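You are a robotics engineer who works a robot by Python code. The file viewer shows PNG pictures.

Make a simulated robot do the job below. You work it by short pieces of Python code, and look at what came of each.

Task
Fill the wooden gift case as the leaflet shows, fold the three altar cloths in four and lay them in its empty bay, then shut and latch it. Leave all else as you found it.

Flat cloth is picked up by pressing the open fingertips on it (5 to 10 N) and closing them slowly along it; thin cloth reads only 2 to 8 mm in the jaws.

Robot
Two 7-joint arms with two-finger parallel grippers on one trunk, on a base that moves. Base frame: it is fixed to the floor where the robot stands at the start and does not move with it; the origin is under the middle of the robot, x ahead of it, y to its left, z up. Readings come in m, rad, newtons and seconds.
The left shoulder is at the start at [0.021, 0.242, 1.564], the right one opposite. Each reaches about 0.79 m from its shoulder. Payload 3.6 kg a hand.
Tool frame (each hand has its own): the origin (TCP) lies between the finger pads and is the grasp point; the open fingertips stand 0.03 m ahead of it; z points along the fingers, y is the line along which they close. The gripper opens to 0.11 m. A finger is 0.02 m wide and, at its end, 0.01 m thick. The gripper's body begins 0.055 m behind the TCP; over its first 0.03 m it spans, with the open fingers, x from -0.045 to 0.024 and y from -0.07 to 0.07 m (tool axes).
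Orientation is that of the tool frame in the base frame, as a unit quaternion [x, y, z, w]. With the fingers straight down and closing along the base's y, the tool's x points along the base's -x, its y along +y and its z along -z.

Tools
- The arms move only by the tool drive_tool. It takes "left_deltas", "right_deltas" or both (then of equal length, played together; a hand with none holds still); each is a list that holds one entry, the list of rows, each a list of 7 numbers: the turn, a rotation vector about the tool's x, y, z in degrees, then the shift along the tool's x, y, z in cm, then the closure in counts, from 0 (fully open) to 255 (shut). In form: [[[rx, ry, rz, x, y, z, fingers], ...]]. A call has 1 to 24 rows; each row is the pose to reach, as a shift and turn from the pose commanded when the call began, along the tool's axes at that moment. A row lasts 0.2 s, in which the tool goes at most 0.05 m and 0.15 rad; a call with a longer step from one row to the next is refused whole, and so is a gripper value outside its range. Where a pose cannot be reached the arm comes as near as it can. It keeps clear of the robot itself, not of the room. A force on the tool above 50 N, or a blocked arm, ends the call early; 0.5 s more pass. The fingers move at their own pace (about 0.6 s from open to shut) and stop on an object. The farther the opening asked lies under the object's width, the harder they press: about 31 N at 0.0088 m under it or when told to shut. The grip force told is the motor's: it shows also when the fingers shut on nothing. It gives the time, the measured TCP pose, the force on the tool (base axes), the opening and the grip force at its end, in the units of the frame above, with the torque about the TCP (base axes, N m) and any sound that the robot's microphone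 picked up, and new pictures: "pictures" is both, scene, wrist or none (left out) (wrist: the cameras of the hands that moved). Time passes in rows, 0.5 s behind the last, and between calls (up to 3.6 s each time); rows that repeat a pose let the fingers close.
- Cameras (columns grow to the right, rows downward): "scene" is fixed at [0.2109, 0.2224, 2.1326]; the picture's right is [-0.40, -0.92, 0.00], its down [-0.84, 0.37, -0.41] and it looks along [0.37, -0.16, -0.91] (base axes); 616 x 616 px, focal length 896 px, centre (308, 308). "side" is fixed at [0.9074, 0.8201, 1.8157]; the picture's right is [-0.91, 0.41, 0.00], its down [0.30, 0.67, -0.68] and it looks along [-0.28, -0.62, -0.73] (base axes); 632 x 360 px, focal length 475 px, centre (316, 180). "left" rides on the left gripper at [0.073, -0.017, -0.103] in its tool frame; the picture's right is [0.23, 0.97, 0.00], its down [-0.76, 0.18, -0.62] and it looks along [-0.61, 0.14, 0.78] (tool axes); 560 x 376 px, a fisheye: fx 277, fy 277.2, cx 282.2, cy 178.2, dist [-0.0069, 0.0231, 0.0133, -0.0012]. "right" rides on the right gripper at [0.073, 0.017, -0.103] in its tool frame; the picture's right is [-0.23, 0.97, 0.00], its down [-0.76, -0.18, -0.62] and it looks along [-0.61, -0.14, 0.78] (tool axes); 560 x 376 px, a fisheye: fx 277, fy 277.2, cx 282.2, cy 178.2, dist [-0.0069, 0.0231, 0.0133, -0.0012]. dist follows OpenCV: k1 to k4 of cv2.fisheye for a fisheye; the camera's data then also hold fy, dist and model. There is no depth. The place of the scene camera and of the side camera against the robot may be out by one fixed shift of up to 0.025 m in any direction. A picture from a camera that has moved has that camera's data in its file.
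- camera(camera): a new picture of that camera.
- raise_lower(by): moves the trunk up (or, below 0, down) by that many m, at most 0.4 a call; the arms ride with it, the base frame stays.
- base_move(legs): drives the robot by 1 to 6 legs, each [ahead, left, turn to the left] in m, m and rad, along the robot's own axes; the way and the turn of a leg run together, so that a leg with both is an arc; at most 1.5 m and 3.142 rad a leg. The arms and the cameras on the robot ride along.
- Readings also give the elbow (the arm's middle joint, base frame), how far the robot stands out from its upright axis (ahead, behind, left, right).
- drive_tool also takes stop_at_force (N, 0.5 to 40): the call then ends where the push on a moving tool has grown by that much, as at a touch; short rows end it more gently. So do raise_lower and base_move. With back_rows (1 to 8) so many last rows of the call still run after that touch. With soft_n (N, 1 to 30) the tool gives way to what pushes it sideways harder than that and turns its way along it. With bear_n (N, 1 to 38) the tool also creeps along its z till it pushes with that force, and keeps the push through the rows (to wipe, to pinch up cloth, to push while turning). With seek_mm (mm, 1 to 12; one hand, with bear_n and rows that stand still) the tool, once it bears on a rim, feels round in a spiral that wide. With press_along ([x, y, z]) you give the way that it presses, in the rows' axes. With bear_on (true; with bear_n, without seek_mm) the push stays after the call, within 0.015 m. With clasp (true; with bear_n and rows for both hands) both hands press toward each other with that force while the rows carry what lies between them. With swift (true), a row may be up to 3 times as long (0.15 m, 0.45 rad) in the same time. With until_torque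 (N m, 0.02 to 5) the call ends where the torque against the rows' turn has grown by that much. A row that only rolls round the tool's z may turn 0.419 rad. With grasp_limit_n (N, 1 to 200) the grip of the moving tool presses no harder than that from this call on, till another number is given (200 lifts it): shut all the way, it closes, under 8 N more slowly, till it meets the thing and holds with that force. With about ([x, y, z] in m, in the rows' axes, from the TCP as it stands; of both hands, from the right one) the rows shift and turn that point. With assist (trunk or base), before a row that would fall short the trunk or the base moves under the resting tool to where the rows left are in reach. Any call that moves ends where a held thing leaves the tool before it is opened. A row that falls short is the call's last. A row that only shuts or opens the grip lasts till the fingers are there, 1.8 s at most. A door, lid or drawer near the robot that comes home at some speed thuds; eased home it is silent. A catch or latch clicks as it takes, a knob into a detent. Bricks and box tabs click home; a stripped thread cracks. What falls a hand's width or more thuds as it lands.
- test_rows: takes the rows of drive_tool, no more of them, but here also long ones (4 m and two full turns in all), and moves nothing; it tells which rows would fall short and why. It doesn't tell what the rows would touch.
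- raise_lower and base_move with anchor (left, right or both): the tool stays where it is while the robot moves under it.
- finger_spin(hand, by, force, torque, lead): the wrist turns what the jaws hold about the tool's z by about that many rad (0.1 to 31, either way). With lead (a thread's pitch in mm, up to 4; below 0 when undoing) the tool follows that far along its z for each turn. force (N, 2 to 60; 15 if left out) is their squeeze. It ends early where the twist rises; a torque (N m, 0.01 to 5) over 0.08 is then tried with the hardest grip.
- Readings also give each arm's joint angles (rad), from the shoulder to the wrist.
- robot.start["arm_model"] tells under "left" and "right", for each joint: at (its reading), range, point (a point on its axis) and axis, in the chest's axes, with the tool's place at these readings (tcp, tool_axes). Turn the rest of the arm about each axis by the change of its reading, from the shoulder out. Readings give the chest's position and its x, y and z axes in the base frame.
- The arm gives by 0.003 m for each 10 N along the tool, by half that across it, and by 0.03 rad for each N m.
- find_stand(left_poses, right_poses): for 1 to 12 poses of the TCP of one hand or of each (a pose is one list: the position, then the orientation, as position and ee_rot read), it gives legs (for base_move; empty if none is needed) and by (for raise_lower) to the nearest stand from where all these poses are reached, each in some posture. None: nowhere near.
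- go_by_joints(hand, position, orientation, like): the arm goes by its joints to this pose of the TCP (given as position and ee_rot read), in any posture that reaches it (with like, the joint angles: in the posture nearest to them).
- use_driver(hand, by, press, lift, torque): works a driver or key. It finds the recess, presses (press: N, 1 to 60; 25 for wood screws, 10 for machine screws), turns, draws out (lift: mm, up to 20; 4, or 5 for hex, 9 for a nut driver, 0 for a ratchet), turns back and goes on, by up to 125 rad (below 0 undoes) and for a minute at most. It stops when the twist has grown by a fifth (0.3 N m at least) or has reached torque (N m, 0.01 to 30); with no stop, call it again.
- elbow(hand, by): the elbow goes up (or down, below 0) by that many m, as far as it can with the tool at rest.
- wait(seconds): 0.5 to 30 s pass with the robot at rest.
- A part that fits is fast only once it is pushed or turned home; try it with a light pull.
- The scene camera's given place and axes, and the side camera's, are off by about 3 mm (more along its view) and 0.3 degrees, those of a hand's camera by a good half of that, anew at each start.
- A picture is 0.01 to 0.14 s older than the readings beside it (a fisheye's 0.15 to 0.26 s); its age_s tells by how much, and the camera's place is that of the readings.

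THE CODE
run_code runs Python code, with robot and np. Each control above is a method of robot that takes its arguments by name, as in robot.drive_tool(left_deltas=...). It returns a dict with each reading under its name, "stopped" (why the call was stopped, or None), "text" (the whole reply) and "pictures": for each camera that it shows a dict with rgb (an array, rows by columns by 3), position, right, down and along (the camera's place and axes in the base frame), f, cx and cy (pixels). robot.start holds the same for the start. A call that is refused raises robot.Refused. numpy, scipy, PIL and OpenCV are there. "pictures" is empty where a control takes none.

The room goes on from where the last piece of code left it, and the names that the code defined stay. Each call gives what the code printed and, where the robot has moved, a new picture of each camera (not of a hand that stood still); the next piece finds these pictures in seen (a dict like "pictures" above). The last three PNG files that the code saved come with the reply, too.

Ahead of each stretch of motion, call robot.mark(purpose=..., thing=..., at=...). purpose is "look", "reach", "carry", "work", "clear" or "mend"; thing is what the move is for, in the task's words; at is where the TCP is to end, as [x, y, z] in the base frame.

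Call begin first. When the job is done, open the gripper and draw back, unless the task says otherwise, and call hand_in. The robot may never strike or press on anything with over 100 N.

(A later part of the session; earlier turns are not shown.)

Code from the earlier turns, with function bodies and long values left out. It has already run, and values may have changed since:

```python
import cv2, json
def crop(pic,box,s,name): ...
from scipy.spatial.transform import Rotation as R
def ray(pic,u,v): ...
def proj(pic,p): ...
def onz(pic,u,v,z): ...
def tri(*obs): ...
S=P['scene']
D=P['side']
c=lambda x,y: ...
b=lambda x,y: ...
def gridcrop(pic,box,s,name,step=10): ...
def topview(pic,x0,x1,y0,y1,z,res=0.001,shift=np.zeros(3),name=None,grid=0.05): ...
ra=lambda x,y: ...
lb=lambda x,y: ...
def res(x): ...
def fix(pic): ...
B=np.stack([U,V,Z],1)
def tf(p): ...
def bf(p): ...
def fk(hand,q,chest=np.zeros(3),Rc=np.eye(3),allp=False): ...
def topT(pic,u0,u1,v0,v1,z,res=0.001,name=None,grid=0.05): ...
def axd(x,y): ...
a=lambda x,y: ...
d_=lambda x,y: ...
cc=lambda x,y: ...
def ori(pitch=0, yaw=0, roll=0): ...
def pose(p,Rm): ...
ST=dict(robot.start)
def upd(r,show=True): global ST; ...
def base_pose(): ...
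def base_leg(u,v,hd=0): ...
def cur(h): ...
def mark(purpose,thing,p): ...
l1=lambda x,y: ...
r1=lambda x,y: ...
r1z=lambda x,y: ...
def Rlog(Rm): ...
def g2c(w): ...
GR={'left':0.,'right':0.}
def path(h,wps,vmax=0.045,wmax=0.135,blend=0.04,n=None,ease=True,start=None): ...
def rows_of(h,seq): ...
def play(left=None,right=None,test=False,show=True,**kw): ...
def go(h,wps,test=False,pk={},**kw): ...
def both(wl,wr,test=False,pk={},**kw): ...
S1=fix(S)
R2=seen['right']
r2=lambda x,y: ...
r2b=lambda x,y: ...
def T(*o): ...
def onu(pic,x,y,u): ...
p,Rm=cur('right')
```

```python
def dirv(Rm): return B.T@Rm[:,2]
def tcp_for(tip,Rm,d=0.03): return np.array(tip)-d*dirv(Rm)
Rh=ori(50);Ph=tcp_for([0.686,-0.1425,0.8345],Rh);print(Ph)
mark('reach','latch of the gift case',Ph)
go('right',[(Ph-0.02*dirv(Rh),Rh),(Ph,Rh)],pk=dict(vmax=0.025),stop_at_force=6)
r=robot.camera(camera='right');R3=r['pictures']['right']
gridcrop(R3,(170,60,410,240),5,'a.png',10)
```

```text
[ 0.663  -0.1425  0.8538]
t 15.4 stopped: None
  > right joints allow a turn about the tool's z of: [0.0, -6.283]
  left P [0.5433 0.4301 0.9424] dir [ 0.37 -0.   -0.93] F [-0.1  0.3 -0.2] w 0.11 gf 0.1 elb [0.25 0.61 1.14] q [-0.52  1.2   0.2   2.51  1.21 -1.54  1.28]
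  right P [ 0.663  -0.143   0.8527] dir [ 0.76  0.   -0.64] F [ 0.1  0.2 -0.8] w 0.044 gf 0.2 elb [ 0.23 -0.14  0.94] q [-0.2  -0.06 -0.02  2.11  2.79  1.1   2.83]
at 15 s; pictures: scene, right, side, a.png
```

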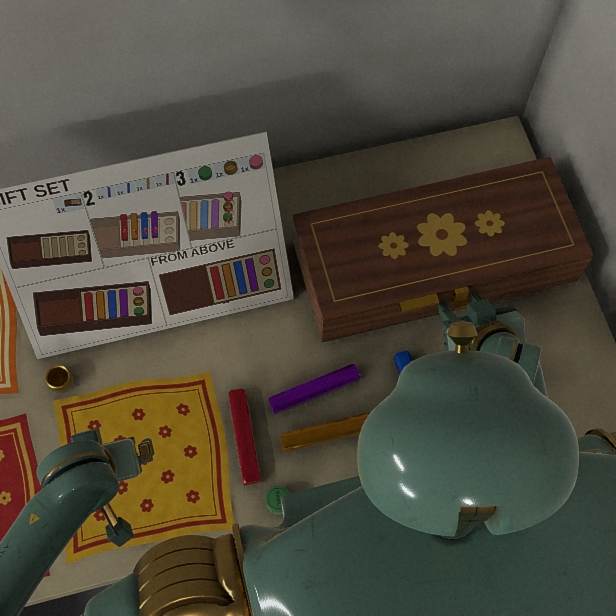

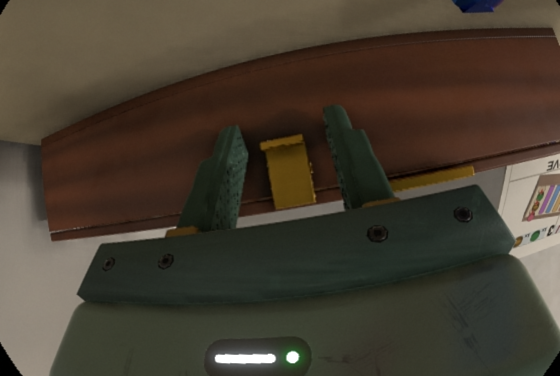

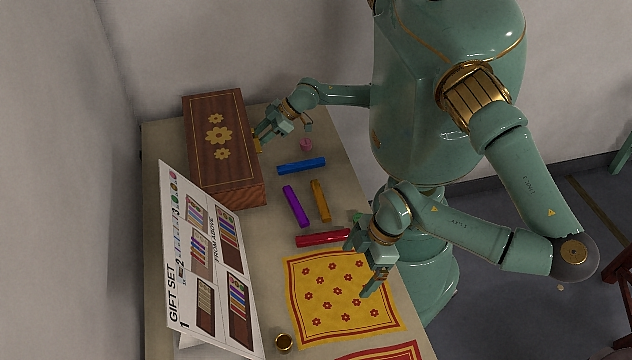

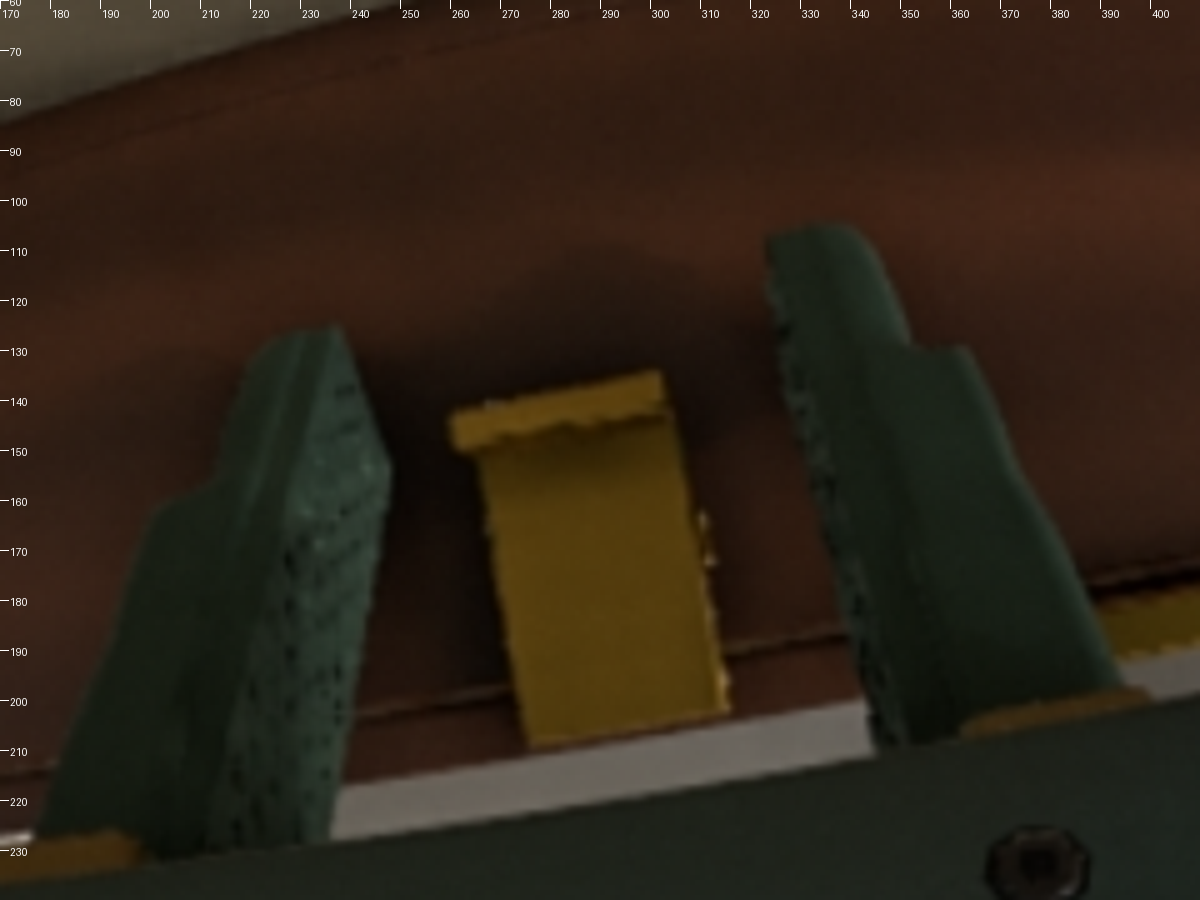

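```python
r3=lambda x,y:(R3,170+x/5,60+y/5)
print(T(r3(457,452),r2(283,332),r1z(275,245)),T(r3(457,452),r2(283,332)))
print(T(r3(666,408),r2(625,245),r1z(478,218)),T(r3(666,408),r2(625,245)))
print(T(r3(730,712),r2(733,772),r1z(555,470)),T(r3(730,712),r2(733,772)))
print('keeper',onu(*r3(705,515),0.692),onu(*r3(712,565),0.692))
def rot_v(a): # rotation about +v by a deg, table frame (takes -z toward -u, and -u toward +z)
    return R.from_euler('y',a,degrees=True).as_matrix()
HH=np.array([0.691,-0.1425,0.870])
def hasp_arc(amax,n,kp=0.8):
    p0,R0_=cur('right');pin=p0+0.022*dirv(R0_);out=[]
    for a in np.linspace(0,amax,n+1)[1:]:
        q=HH+rot_v(a)@(pin-HH);q[1]=pin[1];Rm=B@rot_v(a*kp)@B.T@R0_
        out.append((q-0.022*dirv(Rm),Rm,255))
    return out
sq=hasp_arc(55,11);print([ (s[0].round(3),dirv(s[1]).round(2)) for s in sq[-1:]])
play(right=sq,test=True)
```

```text
(array([ 0.6735, -0.1537,  0.8419]), [0.0005, 0.0006, 0.0004]) (array([ 0.6787, -0.1548,  0.8406]), [0.0001, 0.0001])
(array([ 0.675 , -0.1316,  0.841 ]), [0.0007, 0.0002, 0.0009]) (array([ 0.6751, -0.1321,  0.8408]), [0.0002, 0.0002])
(array([ 0.6849, -0.1316,  0.8729]), [0.0006, 0.0007, 0.0003]) (array([ 0.69  , -0.132 ,  0.8727]), [0.0, 0.0])
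keeper [ 0.692  -0.1309  0.8508] [ 0.692  -0.1311  0.8564]
[(array([ 0.657, -0.143,  0.883]), array([ 0.1 ,  0.  , -0.99]))]
every row is in reach
at 15 s; pictures: scene, side
```

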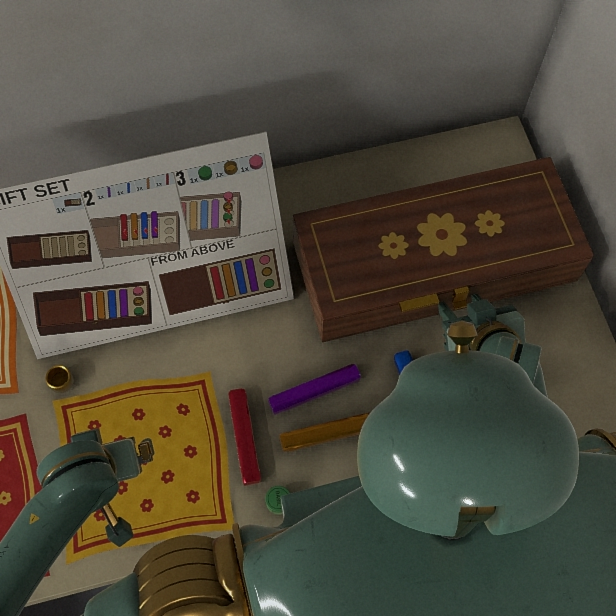

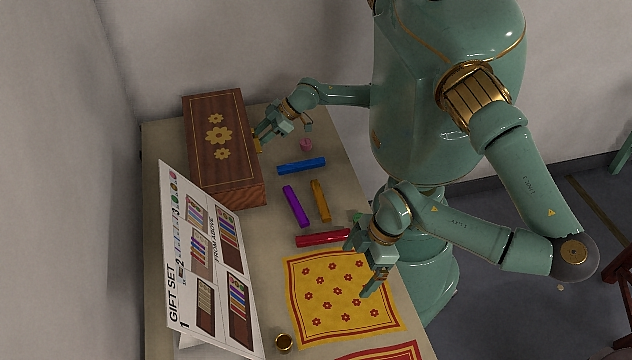

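```python
def grip(h,g,n=1,**kw):
    r=upd(robot.drive_tool(**{h+'_deltas':[[[0,0,0,0,0,0,float(g)]]*n]},**kw));GR[h]=g;return r
mark('work','latch of the gift case',[0.657,-0.143,0.883])
grip('right',255,grasp_limit_n=14)
if 0.015<ST['right_grip_width']<0.026:
    play(right=hasp_arc(55,11),stop_at_force=10)
    print(ST['right_wrist_torque'])
```

```text
t 16.9 stopped: None
  > right joints allow a turn about the tool's z of: [0.0, -6.283]
  left P [0.5434 0.43   0.9424] dir [ 0.37 -0.   -0.93] F [-0.1  0.4 -0.3] w 0.11 gf 0.1 elb [0.25 0.61 1.14] q [-0.52  1.2   0.2   2.51  1.21 -1.54  1.28]
  right P [ 0.6629 -0.1432  0.8524] dir [ 0.77 -0.   -0.64] F [-1.  -0.7 -1.2] w 0.022 gf 12.3 elb [ 0.23 -0.14  0.94] q [-0.2  -0.06 -0.02  2.11  2.79  1.1   2.83]
t 19.5 stopped: None
  > right joints allow a turn about the tool's z of: [1.047, -5.934]
  left P [0.5434 0.43   0.9422] dir [ 0.37 -0.   -0.93] F [-0.   0.3  0. ] w 0.11 gf 0.1 elb [0.25 0.61 1.14] q [-0.52  1.2   0.2   2.51  1.21 -1.54  1.28]
  right P [ 0.6549 -0.1419  0.8819] dir [ 0.1   0.   -0.99] F [-5.4  1.1 -2.7] w 0.022 gf 12.9 elb [ 0.39 -0.22  0.95] q [ 0.31  0.23 -0.23  1.97  2.27  2.69  2.34]
[-0.09, 0.04, -0.06]
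at 19 s; pictures: scene, right, side
```

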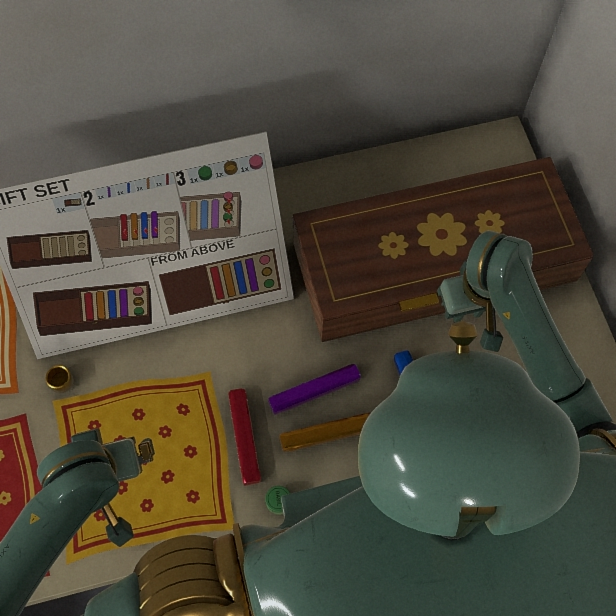

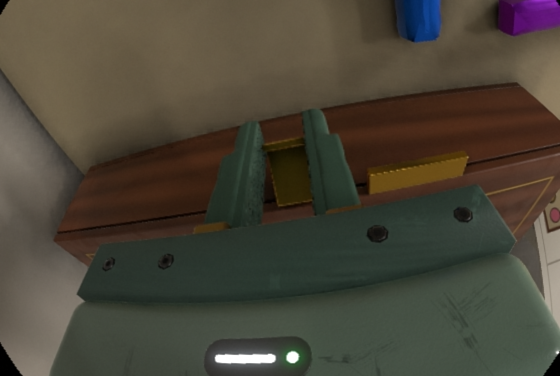

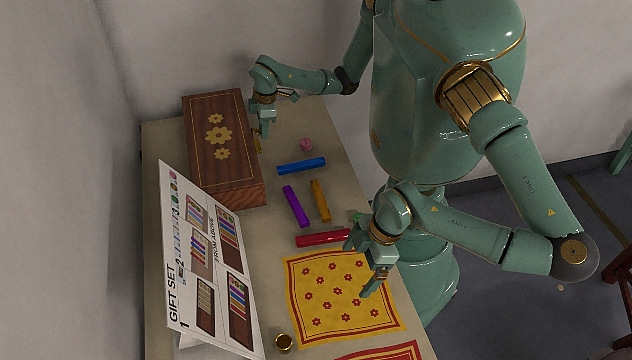

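```python
mark('clear','latch of the gift case',cur('right')[0])
grip('right',g2c(0.046))
R4=robot.camera(camera='right')['pictures']['right']
gridcrop(R4,(220,80,500,240),5,'a.png',10)
```

```text
t 20.9 stopped: None
  > right joints allow a turn about the tool's z of: [1.047, -5.934]
  left P [0.5437 0.4302 0.942 ] dir [ 0.36  0.   -0.93] F [-0.   0.2  0. ] w 0.11 gf 0.1 elb [0.25 0.62 1.14] q [-0.51  1.21  0.19  2.51  1.22 -1.55  1.28]
  right P [ 0.6552 -0.1417  0.8814] dir [ 0.1   0.   -0.99] F [ 0.   0.4 -0.4] w 0.046 gf 0.1 elb [ 0.39 -0.22  0.95] q [ 0.31  0.22 -0.23  1.96  2.28  2.68  2.34]
at 21 s; pictures: scene, right, side, a.png
```

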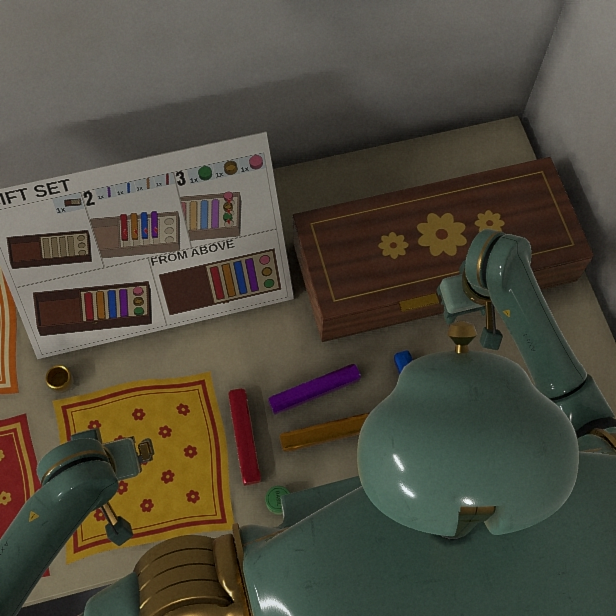

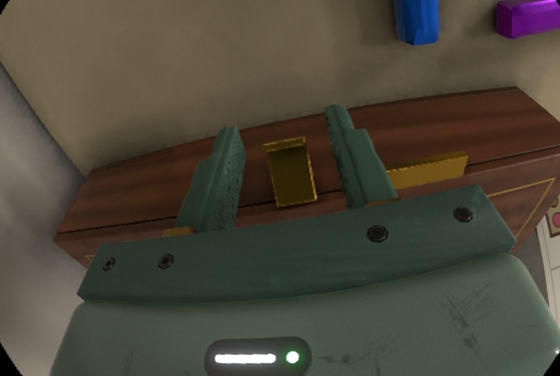

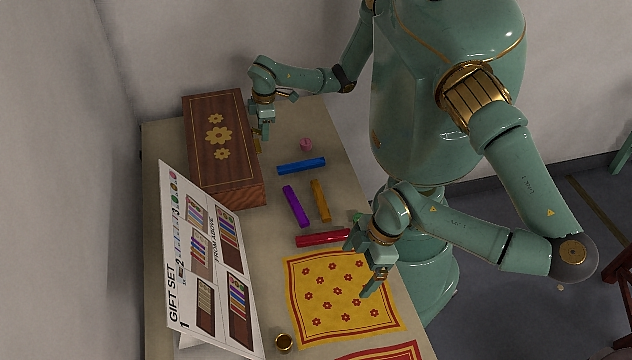

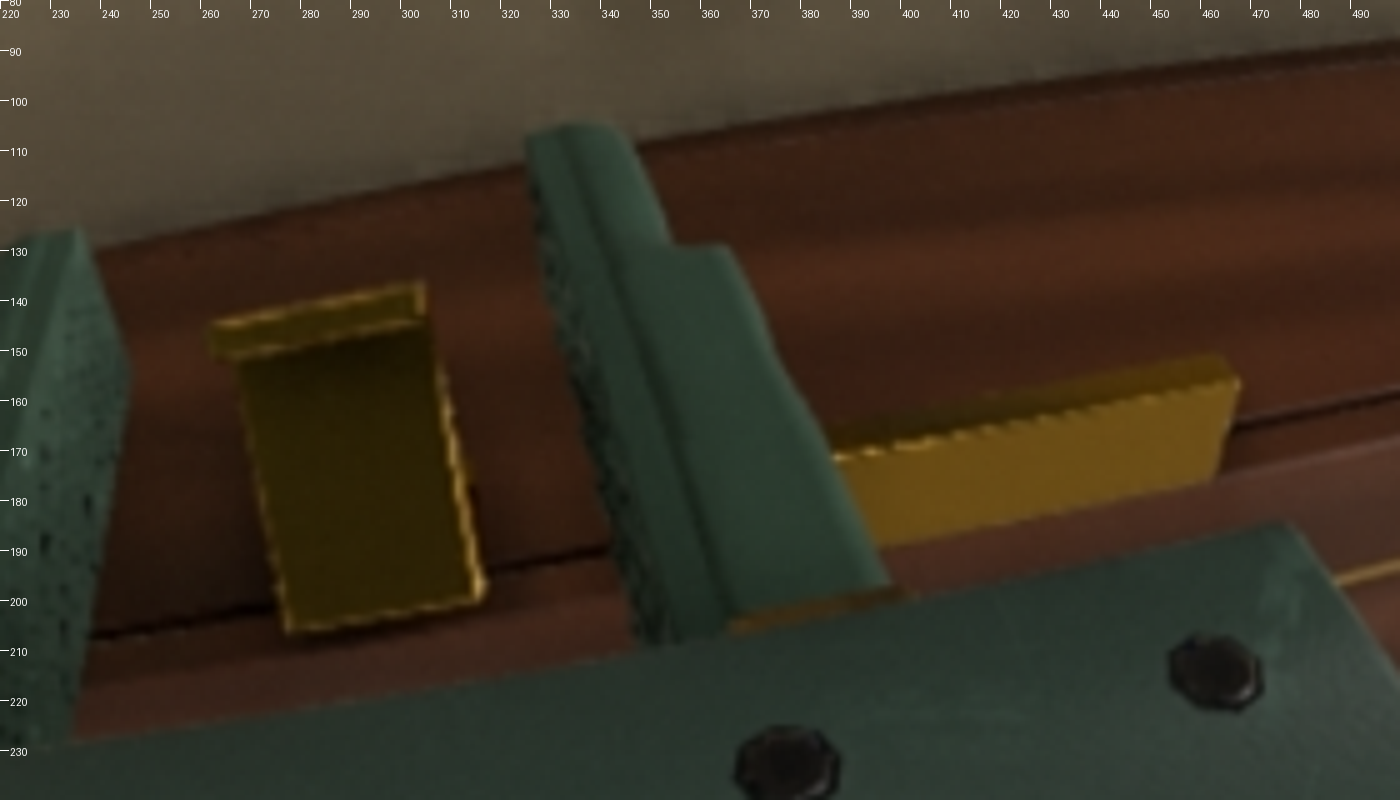

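```python
def shift_of(a_,b_,box):
    g=lambda im:cv2.cvtColor(im[box[1]:box[3],box[0]:box[2]],cv2.COLOR_RGB2GRAY).astype('float32')
    w=np.eye(2,3,dtype='float32');cc_,w=cv2.findTransformECC(g(a_),g(b_),w,cv2.MOTION_TRANSLATION);return w[:,2],cc_
print(shift_of(S['rgb'],seen['scene']['rgb'],(370,215,440,270)),shift_of(S['rgb'],seen['scene']['rgb'],(535,165,575,230)),shift_of(S['rgb'],seen['scene']['rgb'],(305,215,345,300)),shift_of(S['rgb'],seen['scene']['rgb'],(200,200,280,290)))
r4=lambda x,y:(R4,220+x/5,80+y/5)
def onzT(pic,x,y,z): return tf(onz(pic,x,y,z))
print('tabFL',T(r4(1240,382),r2b(452,222)),onzT(*r4(1240,382),0.8725),'BL',onzT(*r4(1216,480),0.8735))
print('tab FR',onzT(R3,395,191,0.8725),onu(R3,474,176,0.678))
print('hasp top',onzT(*r4(487,598),0.874),onzT(*r4(288,632),0.874))
def onv(pic,x,y,v):
    o,d=ray(pic,x,y);o=tf(o);d=tf(d);return o+d*(v-o[1])/d[1]
print('lip',onv(*r4(424,322),-0.1315),onv(*r4(215,360),-0.1535))
```

```text
(array([-0.128 , -0.1575], dtype=float32), 0.9958413862870654) (array([-0.1167,  0.0904], dtype=float32), 0.9342844318387679) (array([-0.2161, -0.2485], dtype=float32), 0.9623606470978352) (array([ 0.0026, -0.0369], dtype=float32), 0.9880812498496646)
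tabFL (array([ 0.6799, -0.0399,  0.8736]), [0.0011, 0.0011]) [ 0.6813 -0.0377  0.8725] BL [ 0.6965 -0.0377  0.8735]
tab FR [ 0.6662 -0.0935  0.8725] [ 0.678  -0.0426  0.8741]
hasp top [ 0.6916 -0.1298  0.874 ] [ 0.6916 -0.1527  0.874 ]
lip [ 0.6741 -0.1315  0.8451] [ 0.6625 -0.1535  0.8596]
at 21 s; pictures: none, as the robot has not moved
```

```python
Rt=ori(62);PIN=np.array([0.6845,-0.069,0.8705]);DP=0.0245
Pt=PIN-DP*dirv(Rt);print(Pt)
wp=[([0.630,-0.135,0.893],ori(22),g2c(0.05)),([0.630,-0.069,0.893],ori(55),g2c(0.075)),(Pt,Rt)]
r=go('right',wp,test=True)
if 'every row' in r['text']:
    mark('reach','lid of the gift case',Pt)
    go('right',wp,pk=dict(vmax=0.022,blend=0.015))
    R5=robot.camera(camera='right')['pictures']['right']
    gridcrop(R5,(150,70,450,240),4.5,'a.png',10)
```

```text
[ 0.6629 -0.069   0.882 ]
right hand would fall short: row 7, 8, 9 (row 7: the arm would meet the robot's body; short by 0.005 m and 0.052 rad; another posture of the arm reaches the last pose; with assist the robot looks for a place from which the rows are in reach)
at 21 s; pictures: scene, side
```

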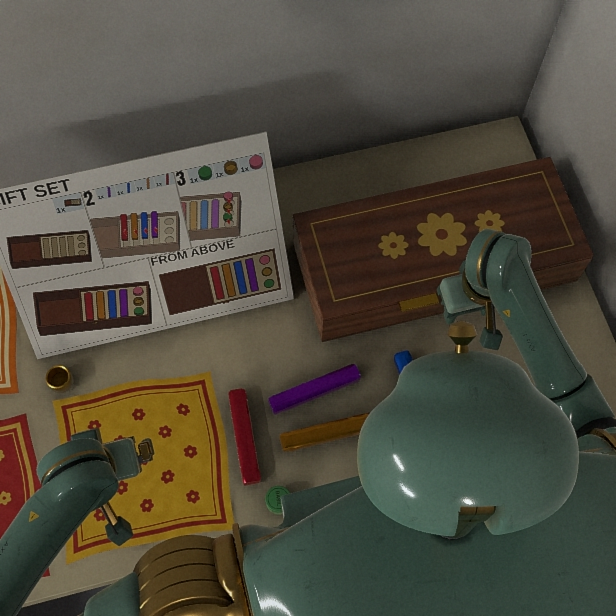

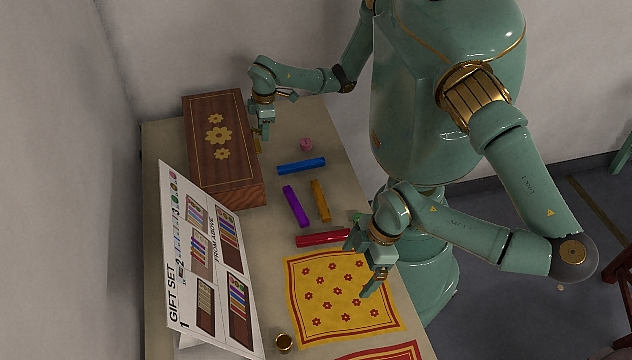

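```python
LH=np.array([0.883,-0.069,0.867])
def lid_pose(th,phi,pin=None):
    pin=PIN if pin is None else pin
    q=LH+rot_v(th)@(pin-LH);Rm=ori(phi);return q-DP*dirv(Rm),Rm
for phi in(45,50,55):
    Rt=ori(phi);Pt=PIN-DP*dirv(Rt)
    wp=[([0.648,-0.138,0.915],ori(20),g2c(0.05)),([0.648,-0.069,0.912],ori(phi-5),g2c(0.075)),(Pt,Rt)]
    sq=path('right',wp)+[(*lid_pose(t,phi+(20-phi)*t/105),255) for t in np.linspace(0,105,9)[1:]]
    print(phi,len(sq));play(right=sq,test=True)
```

```text
45 15
every row is in reach
50 16
every row is in reach
55 16
right hand would fall short: row 7, 8 (row 7: the arm would meet the robot's body; short by 0.005 m and 0.017 rad; another posture of the arm reaches the last pose; with assist the robot looks for a place from which the rows are in reach)
at 21 s; pictures: scene, side
```

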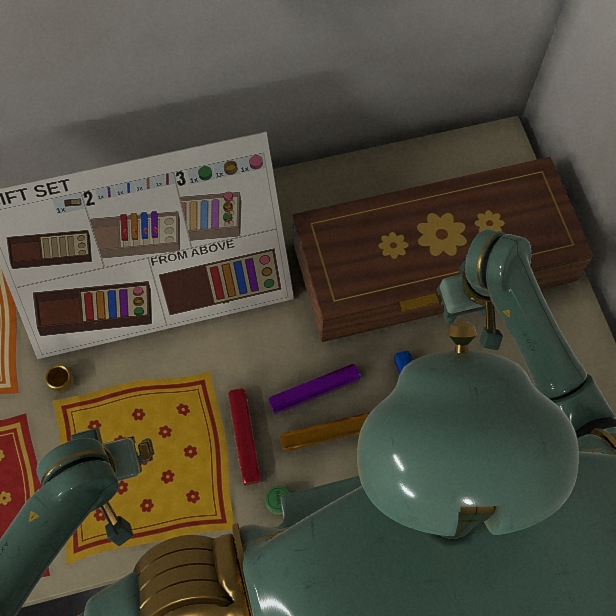

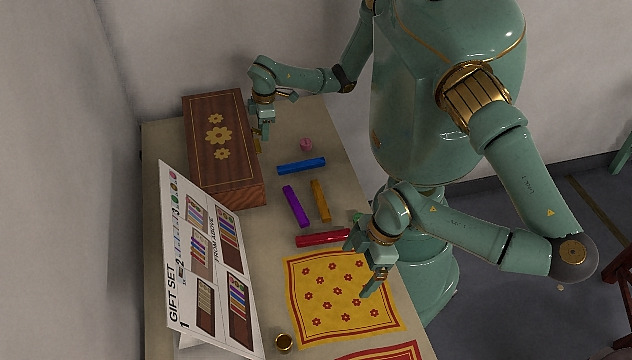

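```python
Rt=ori(50);Pt=PIN-DP*dirv(Rt)
wp=[([0.648,-0.140,0.917],ori(18),g2c(0.05)),([0.648,-0.069,0.912],ori(45),g2c(0.075)),(Pt,Rt)]
mark('reach','lid of the gift case',Pt)
go('right',wp,pk=dict(vmax=0.022,blend=0.012))
R5=robot.camera(camera='right')['pictures']['right']
gridcrop(R5,(150,70,450,240),4.5,'a.png',10)
```

```text
t 23.3 stopped: None
  > right joints allow a turn about the tool's z of: [0.0, -6.283]
  left P [0.5436 0.4301 0.9421] dir [ 0.36  0.   -0.93] F [ 0.3 -0.  -0.1] w 0.11 gf 0.0 elb [0.25 0.62 1.14] q [-0.51  1.21  0.19  2.51  1.22 -1.55  1.28]
  right P [ 0.6648 -0.0697  0.8903] dir [ 0.76  0.   -0.64] F [ 0.3 -0.  -1. ] w 0.0748 gf 0.0 elb [ 0.25 -0.14  0.93] q [-0.13 -0.04 -0.29  2.17  2.46  1.31  3.02]
at 23 s; pictures: scene, right, side, a.png
```

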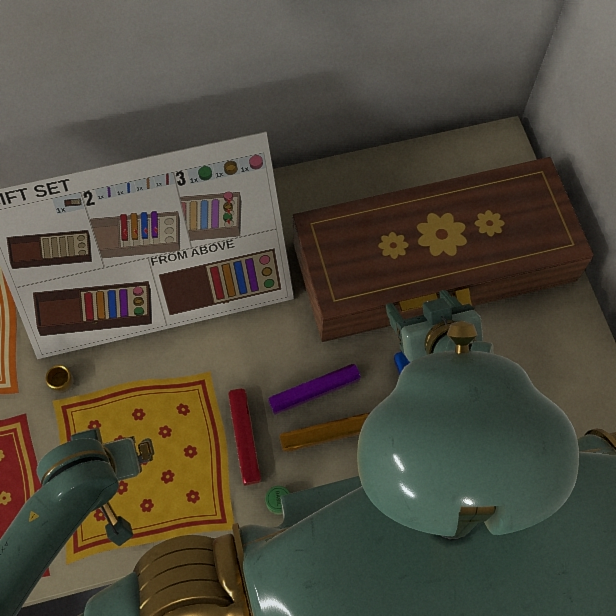

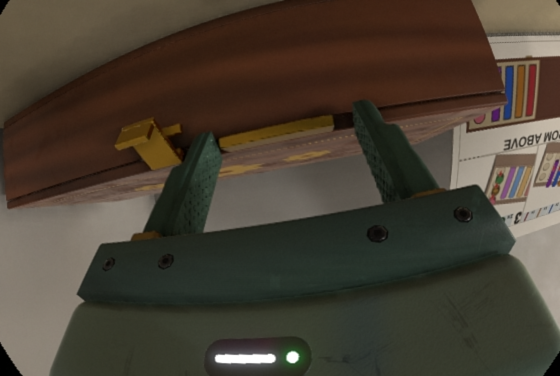

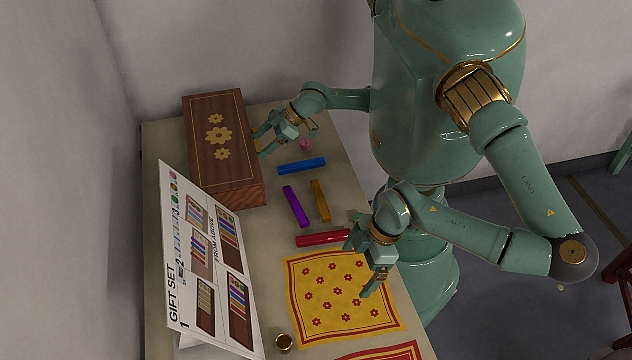

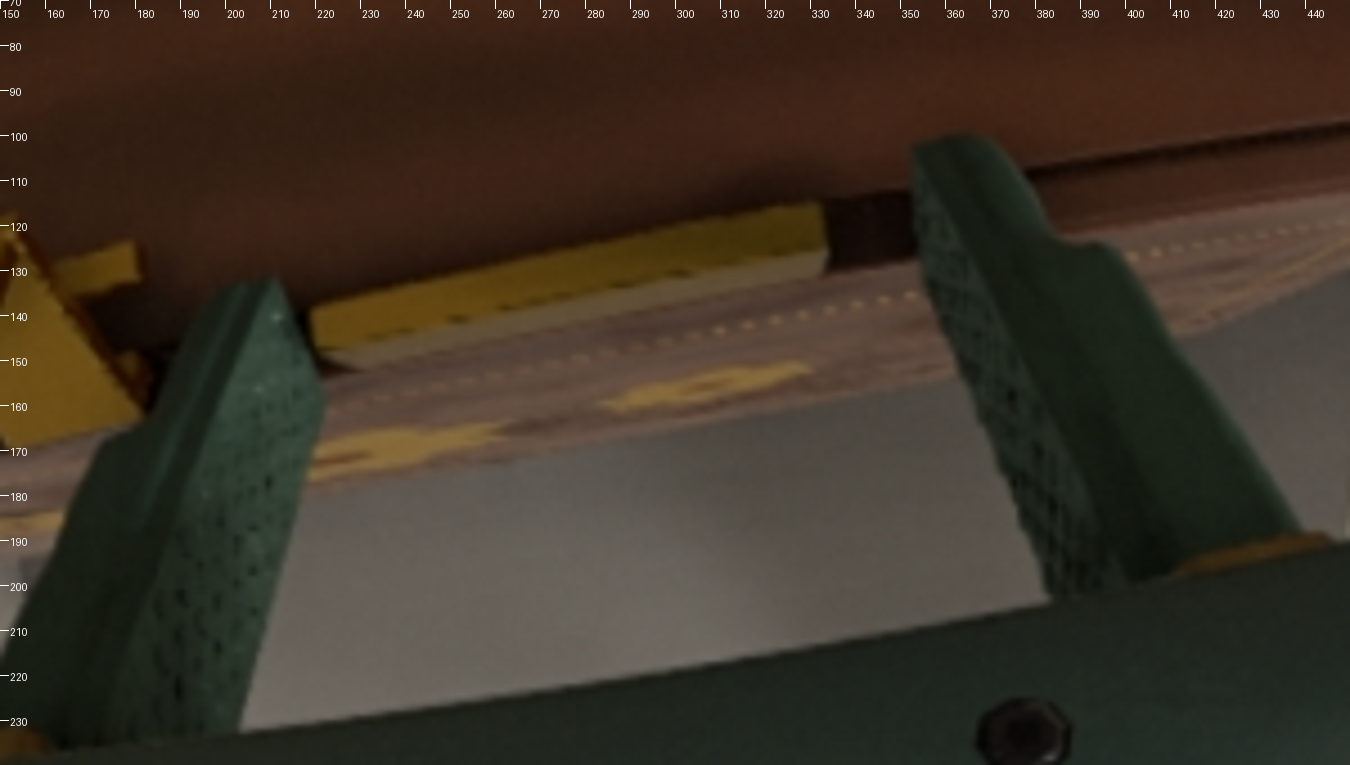

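```python
r5=lambda x,y:(R5,150+x/4.5,70+y/4.5)
print('tab FL top',T(r5(828,248),r4(1240,382)),onu(*r5(828,248),0.6795),'bot',onu(*r5(822,203),0.6795))
print('tab FR top',onu(*r5(316,347),0.6795),'bot',onu(*r5(309,309),0.6795))
print('lid top',onu(*r5(870,267),0.696))
print('keeper',onu(*r5(135,241),0.690),onu(*r5(141,280),0.690))
print(tf(R5['position']),tf(seen['right']['position']))
p,Rm=cur('right')
# true fingertip corners as seen, in the tool frame, on the pad planes
for (x,y,s) in[(275,279,-1),(325,400,-1),(912,148,1),(925,290,1)]:
    o,d=ray(*r5(x,y));o=Rm.T@(o-bf(p));d=Rm.T@d;print(o+d*(s*0.0374-o[1])/d[1], o+d*(0.03-o[2])/d[2])
```

```text
tab FL top (array([ 0.6785, -0.0411,  0.8739]), [0.0017, 0.0017]) [ 0.6795 -0.0422  0.8725] bot [ 0.6795 -0.0418  0.8672]
tab FR top [ 0.6795 -0.1034  0.872 ] bot [ 0.6795 -0.1036  0.8673]
lid top [ 0.696  -0.036   0.8726]
keeper [ 0.69   -0.1316  0.8495] [ 0.69   -0.1313  0.8552]
[ 0.5399 -0.054   0.9004] [ 0.5399 -0.054   0.9004]
[ 0.0124 -0.0374  0.0278] [ 0.0114 -0.0383  0.03  ]
[-0.0057 -0.0374  0.0275] [-0.0072 -0.0384  0.03  ]
[0.017  0.0374 0.0175] [0.0111 0.0396 0.03  ]
[-0.0015  0.0374  0.0189] [-0.0082  0.0393  0.03  ]
at 23 s; pictures: none, as the robot has not moved
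```

```python
PIN=np.array([0.6845,-0.0725,0.870]);LH=np.array([0.883,-0.0725,0.867])
Pt=PIN-DP*dirv(Rt)
play(right=[(Pt,Rt,GR['right']),(Pt,Rt,g2c(0.066))],show=False)
grip('right',255,grasp_limit_n=22)
def lid_arc(t0,t1,ph0,ph1,n):
    p0,R0_=cur('right');pin=p0+DP*dirv(R0_);out=[]
    w=np.ones(n);w[0]=.5;w[-1]=.5;f=np.cumsum(w)/w.sum()
    for x in f:
        q=LH+rot_v((t1-t0)*x)@(pin-LH);q[1]=pin[1];Rm=ori(ph0+(ph1-ph0)*x);out.append((q-DP*dirv(Rm),Rm,255))
    return out
if 0.055<ST['right_grip_width']<0.065:
    sq=lid_arc(0,45,50,38,12);print(sq[-1][0])
    mark('work','lid of the gift case',sq[-1][0])
    play(right=sq,soft_n=4)
```

```text
t 25.0 stopped: None
  > right joints allow a turn about the tool's z of: [0.0, -6.283]
  left P [0.5437 0.4297 0.9422] dir [ 0.36  0.   -0.93] F [ 0.4  0.3 -0.2] w 0.11 gf 0.1 elb [0.25 0.62 1.14] q [-0.51  1.21  0.19  2.51  1.22 -1.55  1.28]
  right P [ 0.6648 -0.0717  0.8904] dir [ 0.76 -0.   -0.64] F [ 0.5 -5.3  0. ] w 0.06 gf 18.8 elb [ 0.25 -0.14  0.93] q [-0.13 -0.04 -0.29  2.17  2.46  1.3   3.02]
[ 0.7322 -0.0718  1.0328]
t 27.9 stopped: None
  > right joints allow a turn about the tool's z of: [0.349, -6.283]
  left P [0.5431 0.43   0.9422] dir [ 0.36  0.   -0.93] F [ 0.3 -0.  -0.2] w 0.11 gf 0.2 elb [0.25 0.62 1.14] q [-0.51  1.21  0.19  2.51  1.22 -1.55  1.28]
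  right P [ 0.7306 -0.0706  1.034 ] dir [ 0.61 -0.   -0.79] F [-5.3 -1.1  1.6] w 0.0596 gf 18.6 elb [ 0.44 -0.14  0.97] q [ 0.5  -0.03 -0.3   2.15  2.08  2.45  2.45]
at 28 s; pictures: scene, right, side
```

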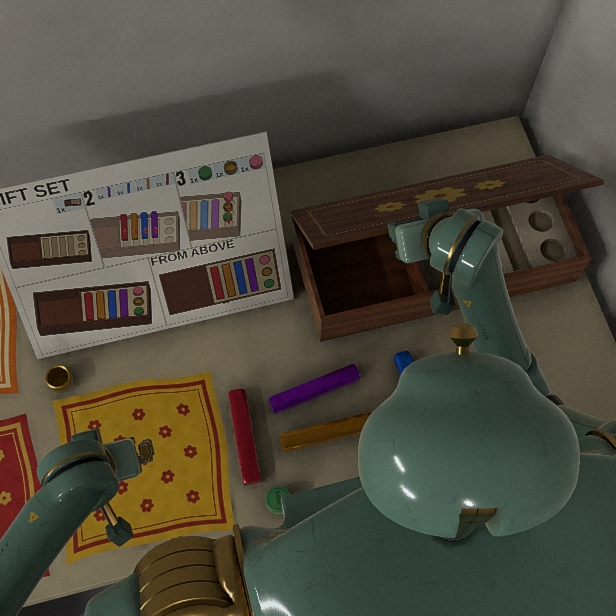

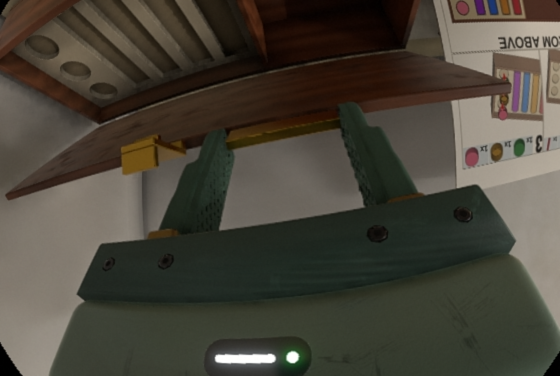

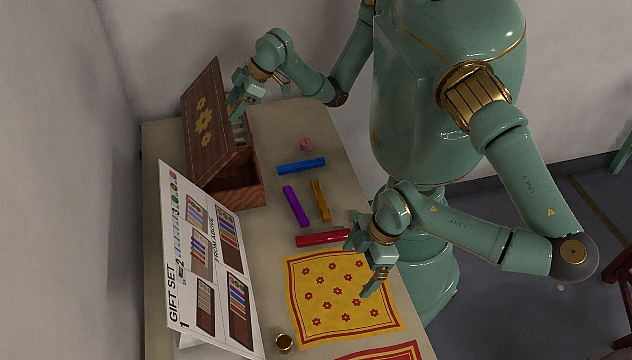

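```python
R6=seen['right'];S6=fix(seen['scene']);D6=fix(seen['side'])
gridcrop(R6,(100,70,420,220),4.2,'a.png',10)
gridcrop(R6,(0,0,460,160),3,'b.png',20)
gridcrop(D6,(170,40,290,220),6,'c.png',10)
print(T((S6,604,182),(D6,217,54.5)))
print(tf(onz(S6,313,249,1.0)),onv(S6,313,249,0.081),onv(S6,604,182,-0.356),onv(S6,293,210,0.081),onv(S1,293.4,215,0.081))
```

```text
(array([ 0.7475, -0.3479,  1.0033]), [0.0013, 0.0013])
[0.7487 0.0858 1.    ] [0.7667 0.081  0.9645] [ 0.7559 -0.356   0.9894] [0.8931 0.081  0.8658] [0.8912 0.081  0.853 ]
at 28 s; pictures: a.png, b.png, c.png
```

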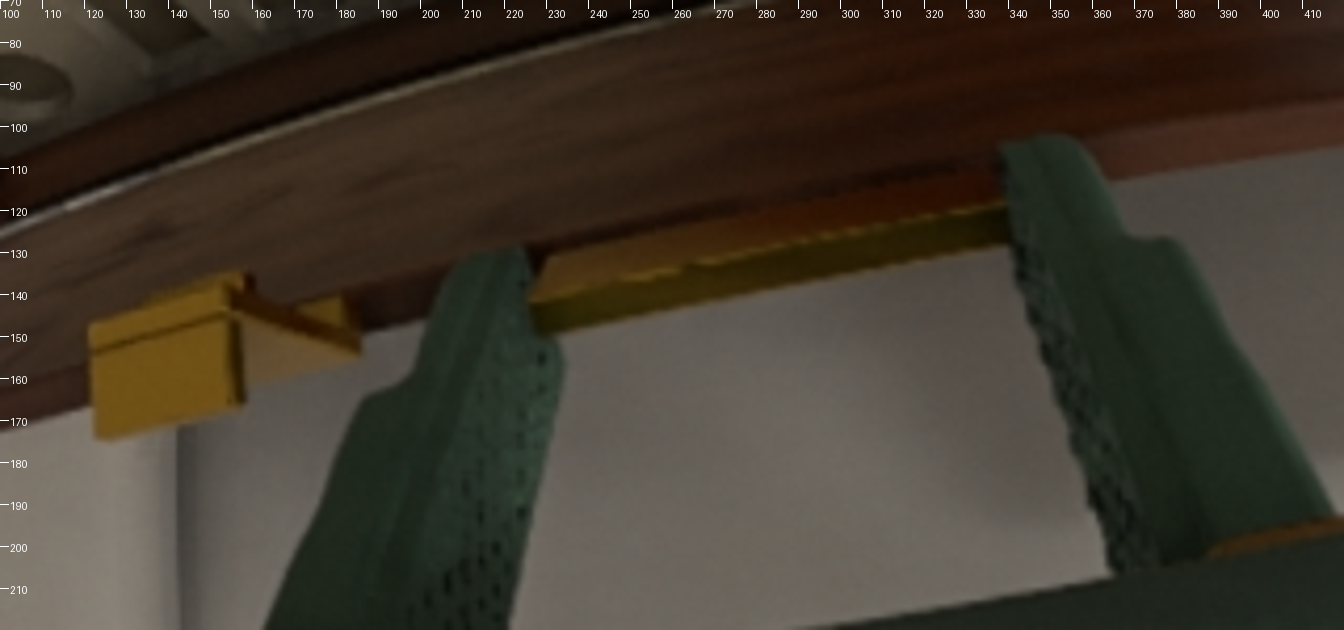

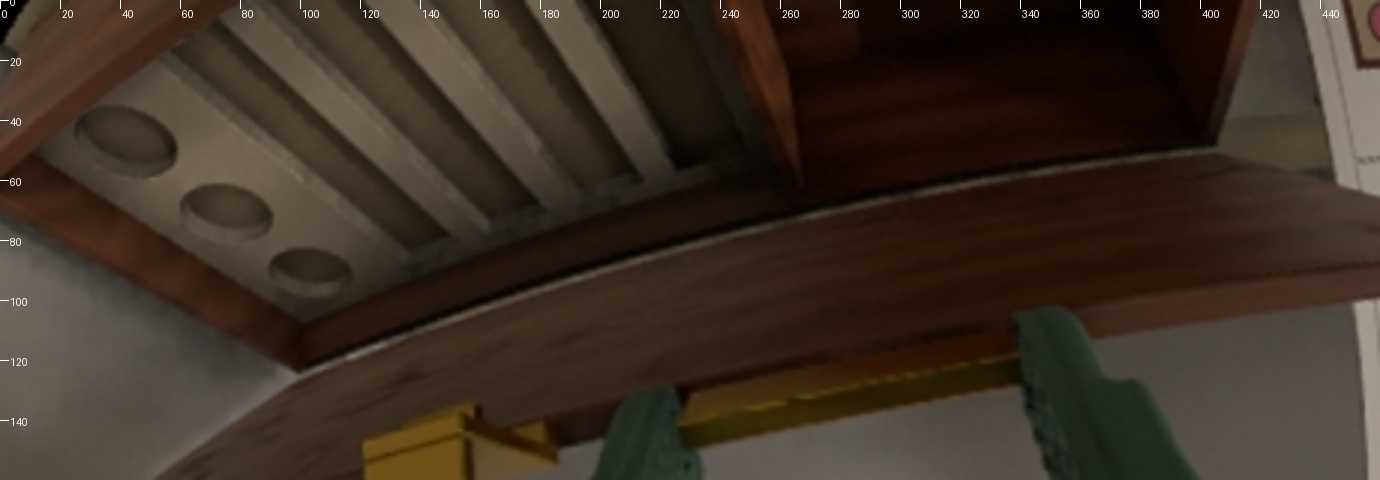

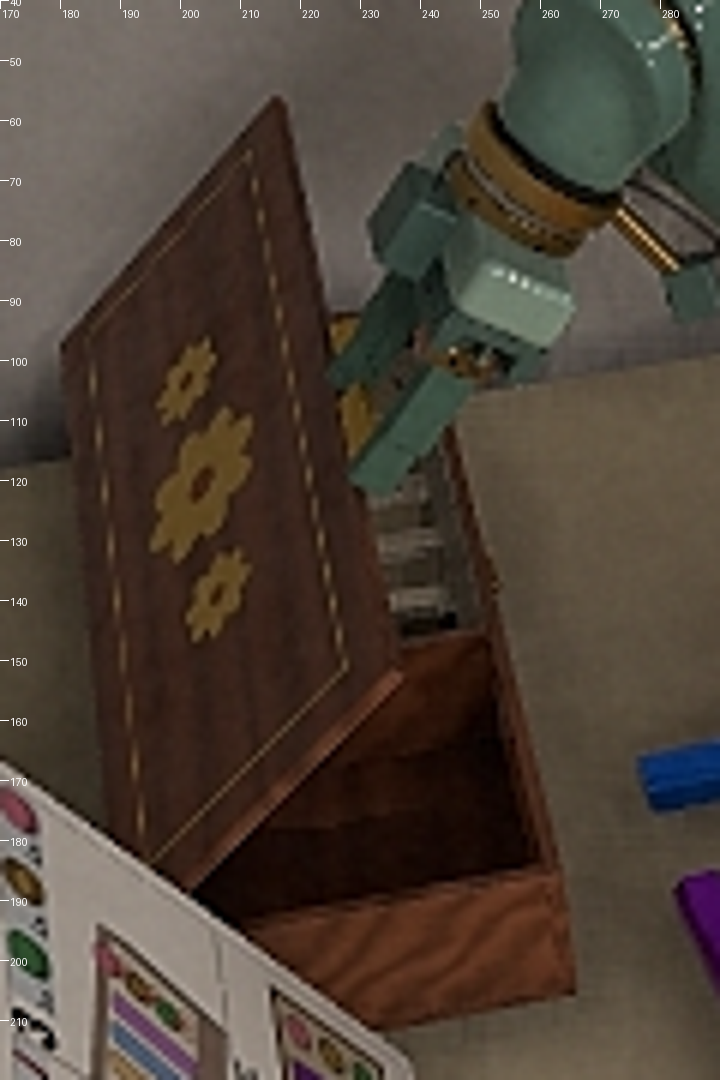

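```python
LH=np.array([0.885,-0.0725,0.870])
sq=lid_arc(45,90,38,24,11);print(sq[-1][0])
mark('work','lid of the gift case',lid_arc(45,103,38,20,11)[-1][0])
play(right=sq,soft_n=4)
p,Rm=cur('right');q=p+DP*dirv(Rm)-LH;print('angle',np.degrees(np.arctan2(q[2],-q[0])),np.hypot(q[0],q[2]))
```

```text
[ 0.8787 -0.0706  1.0932]
t 30.5 stopped: None
  > right joints allow a turn about the tool's z of: [0.698, -5.76]
  left P [0.5441 0.4303 0.9421] dir [ 0.36  0.   -0.93] F [ 0.2 -0.1 -0.5] w 0.11 gf 0.0 elb [0.25 0.62 1.14] q [-0.51  1.21  0.19  2.51  1.22 -1.55  1.28]
  right P [ 0.88   -0.0706  1.0932] dir [ 0.41  0.   -0.91] F [-1.   0.7 -1.5] w 0.06 gf 18.4 elb [ 0.57 -0.11  1.1 ] q [ 1.1  -0.16 -0.07  1.29  2.14  2.39  2.36]
angle 91.44052734965727 0.20091819137455014
at 31 s; pictures: scene, right, side
```

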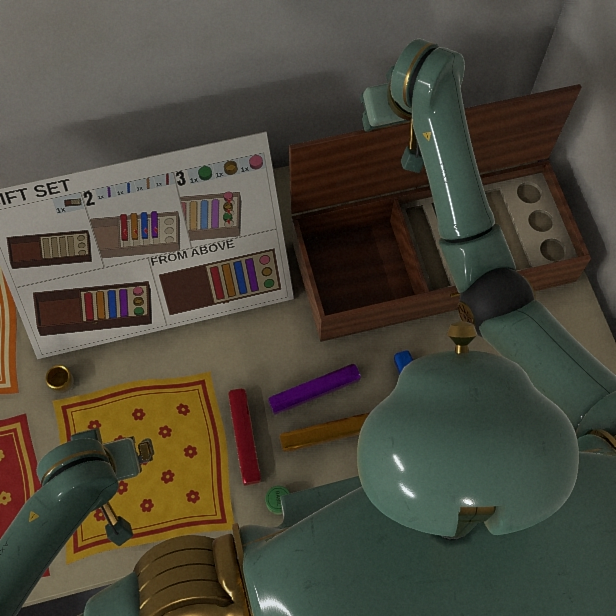

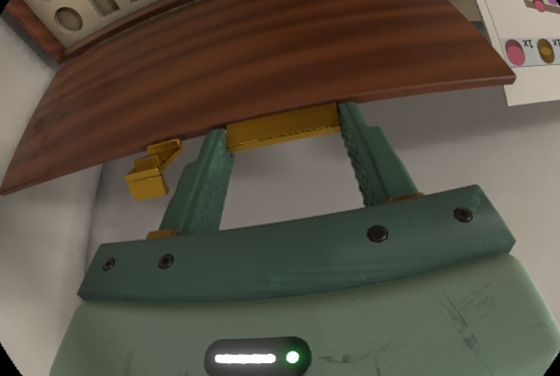

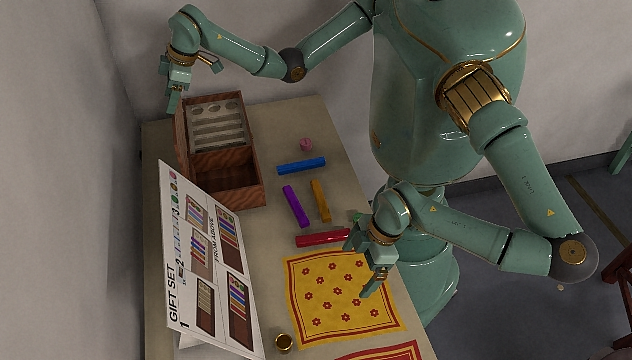

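```python
sq=lid_arc(90,116,24,18,16)
play(right=sq,test=True)
play(right=sq,stop_at_force=3)
p,Rm=cur('right');q=p+DP*dirv(Rm)-LH;print('angle',np.degrees(np.arctan2(q[2],-q[0])),np.hypot(q[0],q[2]))
```

```text
right hand would fall short: row 14, 15, 16 (row 14: the arm is stretched; short by 0.008 m and 0.017 rad; the last pose is in reach with the trunk moved by -0.1 m; with assist the robot looks for a place from which the rows are in reach)
t 33.9 stopped: stopped in row 12 (right hand): the force on the tool changed by as much as was asked; the commanded pose now lies on the row's line, as far along as the tool got
  > right joints allow a turn about the tool's z of: [0.524, -5.76]
  > stopped in row 12 (right hand): the force on the tool changed by as much as was asked; the commanded pose now lies on the row's line, as far along as the tool got
  left P [0.5434 0.4305 0.9423] dir [ 0.36  0.   -0.93] F [-0.1 -0.  -0.5] w 0.11 gf 0.1 elb [0.25 0.62 1.14] q [-0.51  1.21  0.19  2.51  1.22 -1.55  1.28]
  right P [ 0.9365 -0.0703  1.0857] dir [ 0.35  0.   -0.94] F [-3.4 -0.2 -0.1] w 0.06 gf 18.7 elb [ 0.6  -0.1   1.18] q [ 1.37 -0.2   0.13  0.7   2.27  1.97  2.57]
angle 107.30302391673811 0.20186229270981643
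at 34 s; pictures: scene, right, side
```

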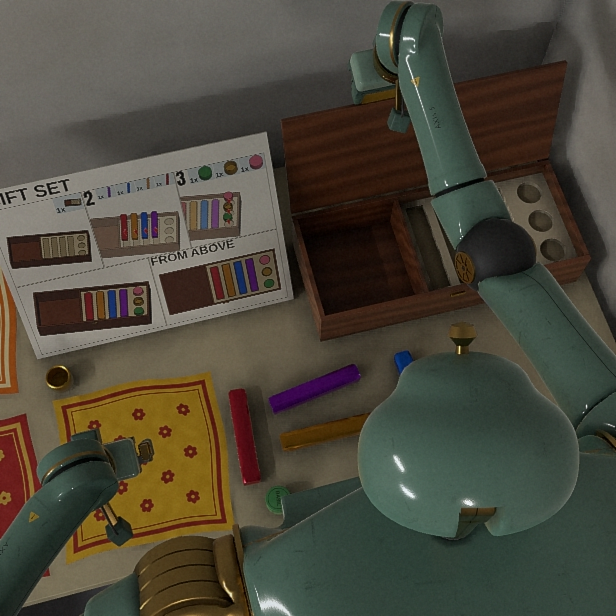

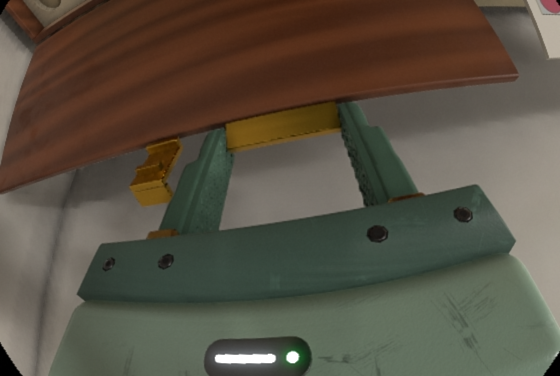

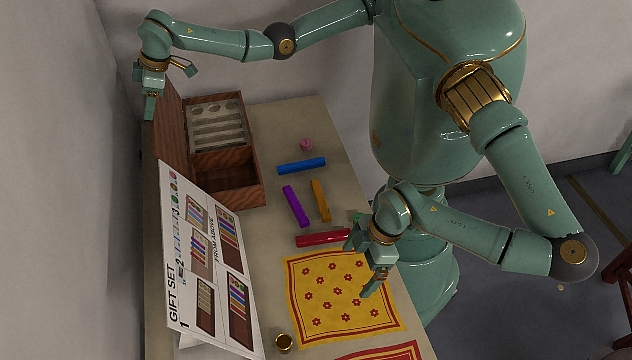

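```python
LIDPOSE=cur('right');LIDQ=list(ST['right_joint angles'])
S7=fix(seen['scene']);D7=fix(seen['side']);R7=seen['right']
gridcrop(S7,(380,150,600,320),6,'a.png',10)
gridcrop(D7,(175,80,275,215),8,'b.png',10)
topT(S1,0.42,0.72,-0.2,0.32,0.803,0.0004,'c.png',0.02)
```

```text
at 34 s; pictures: a.png, b.png, c.png
```

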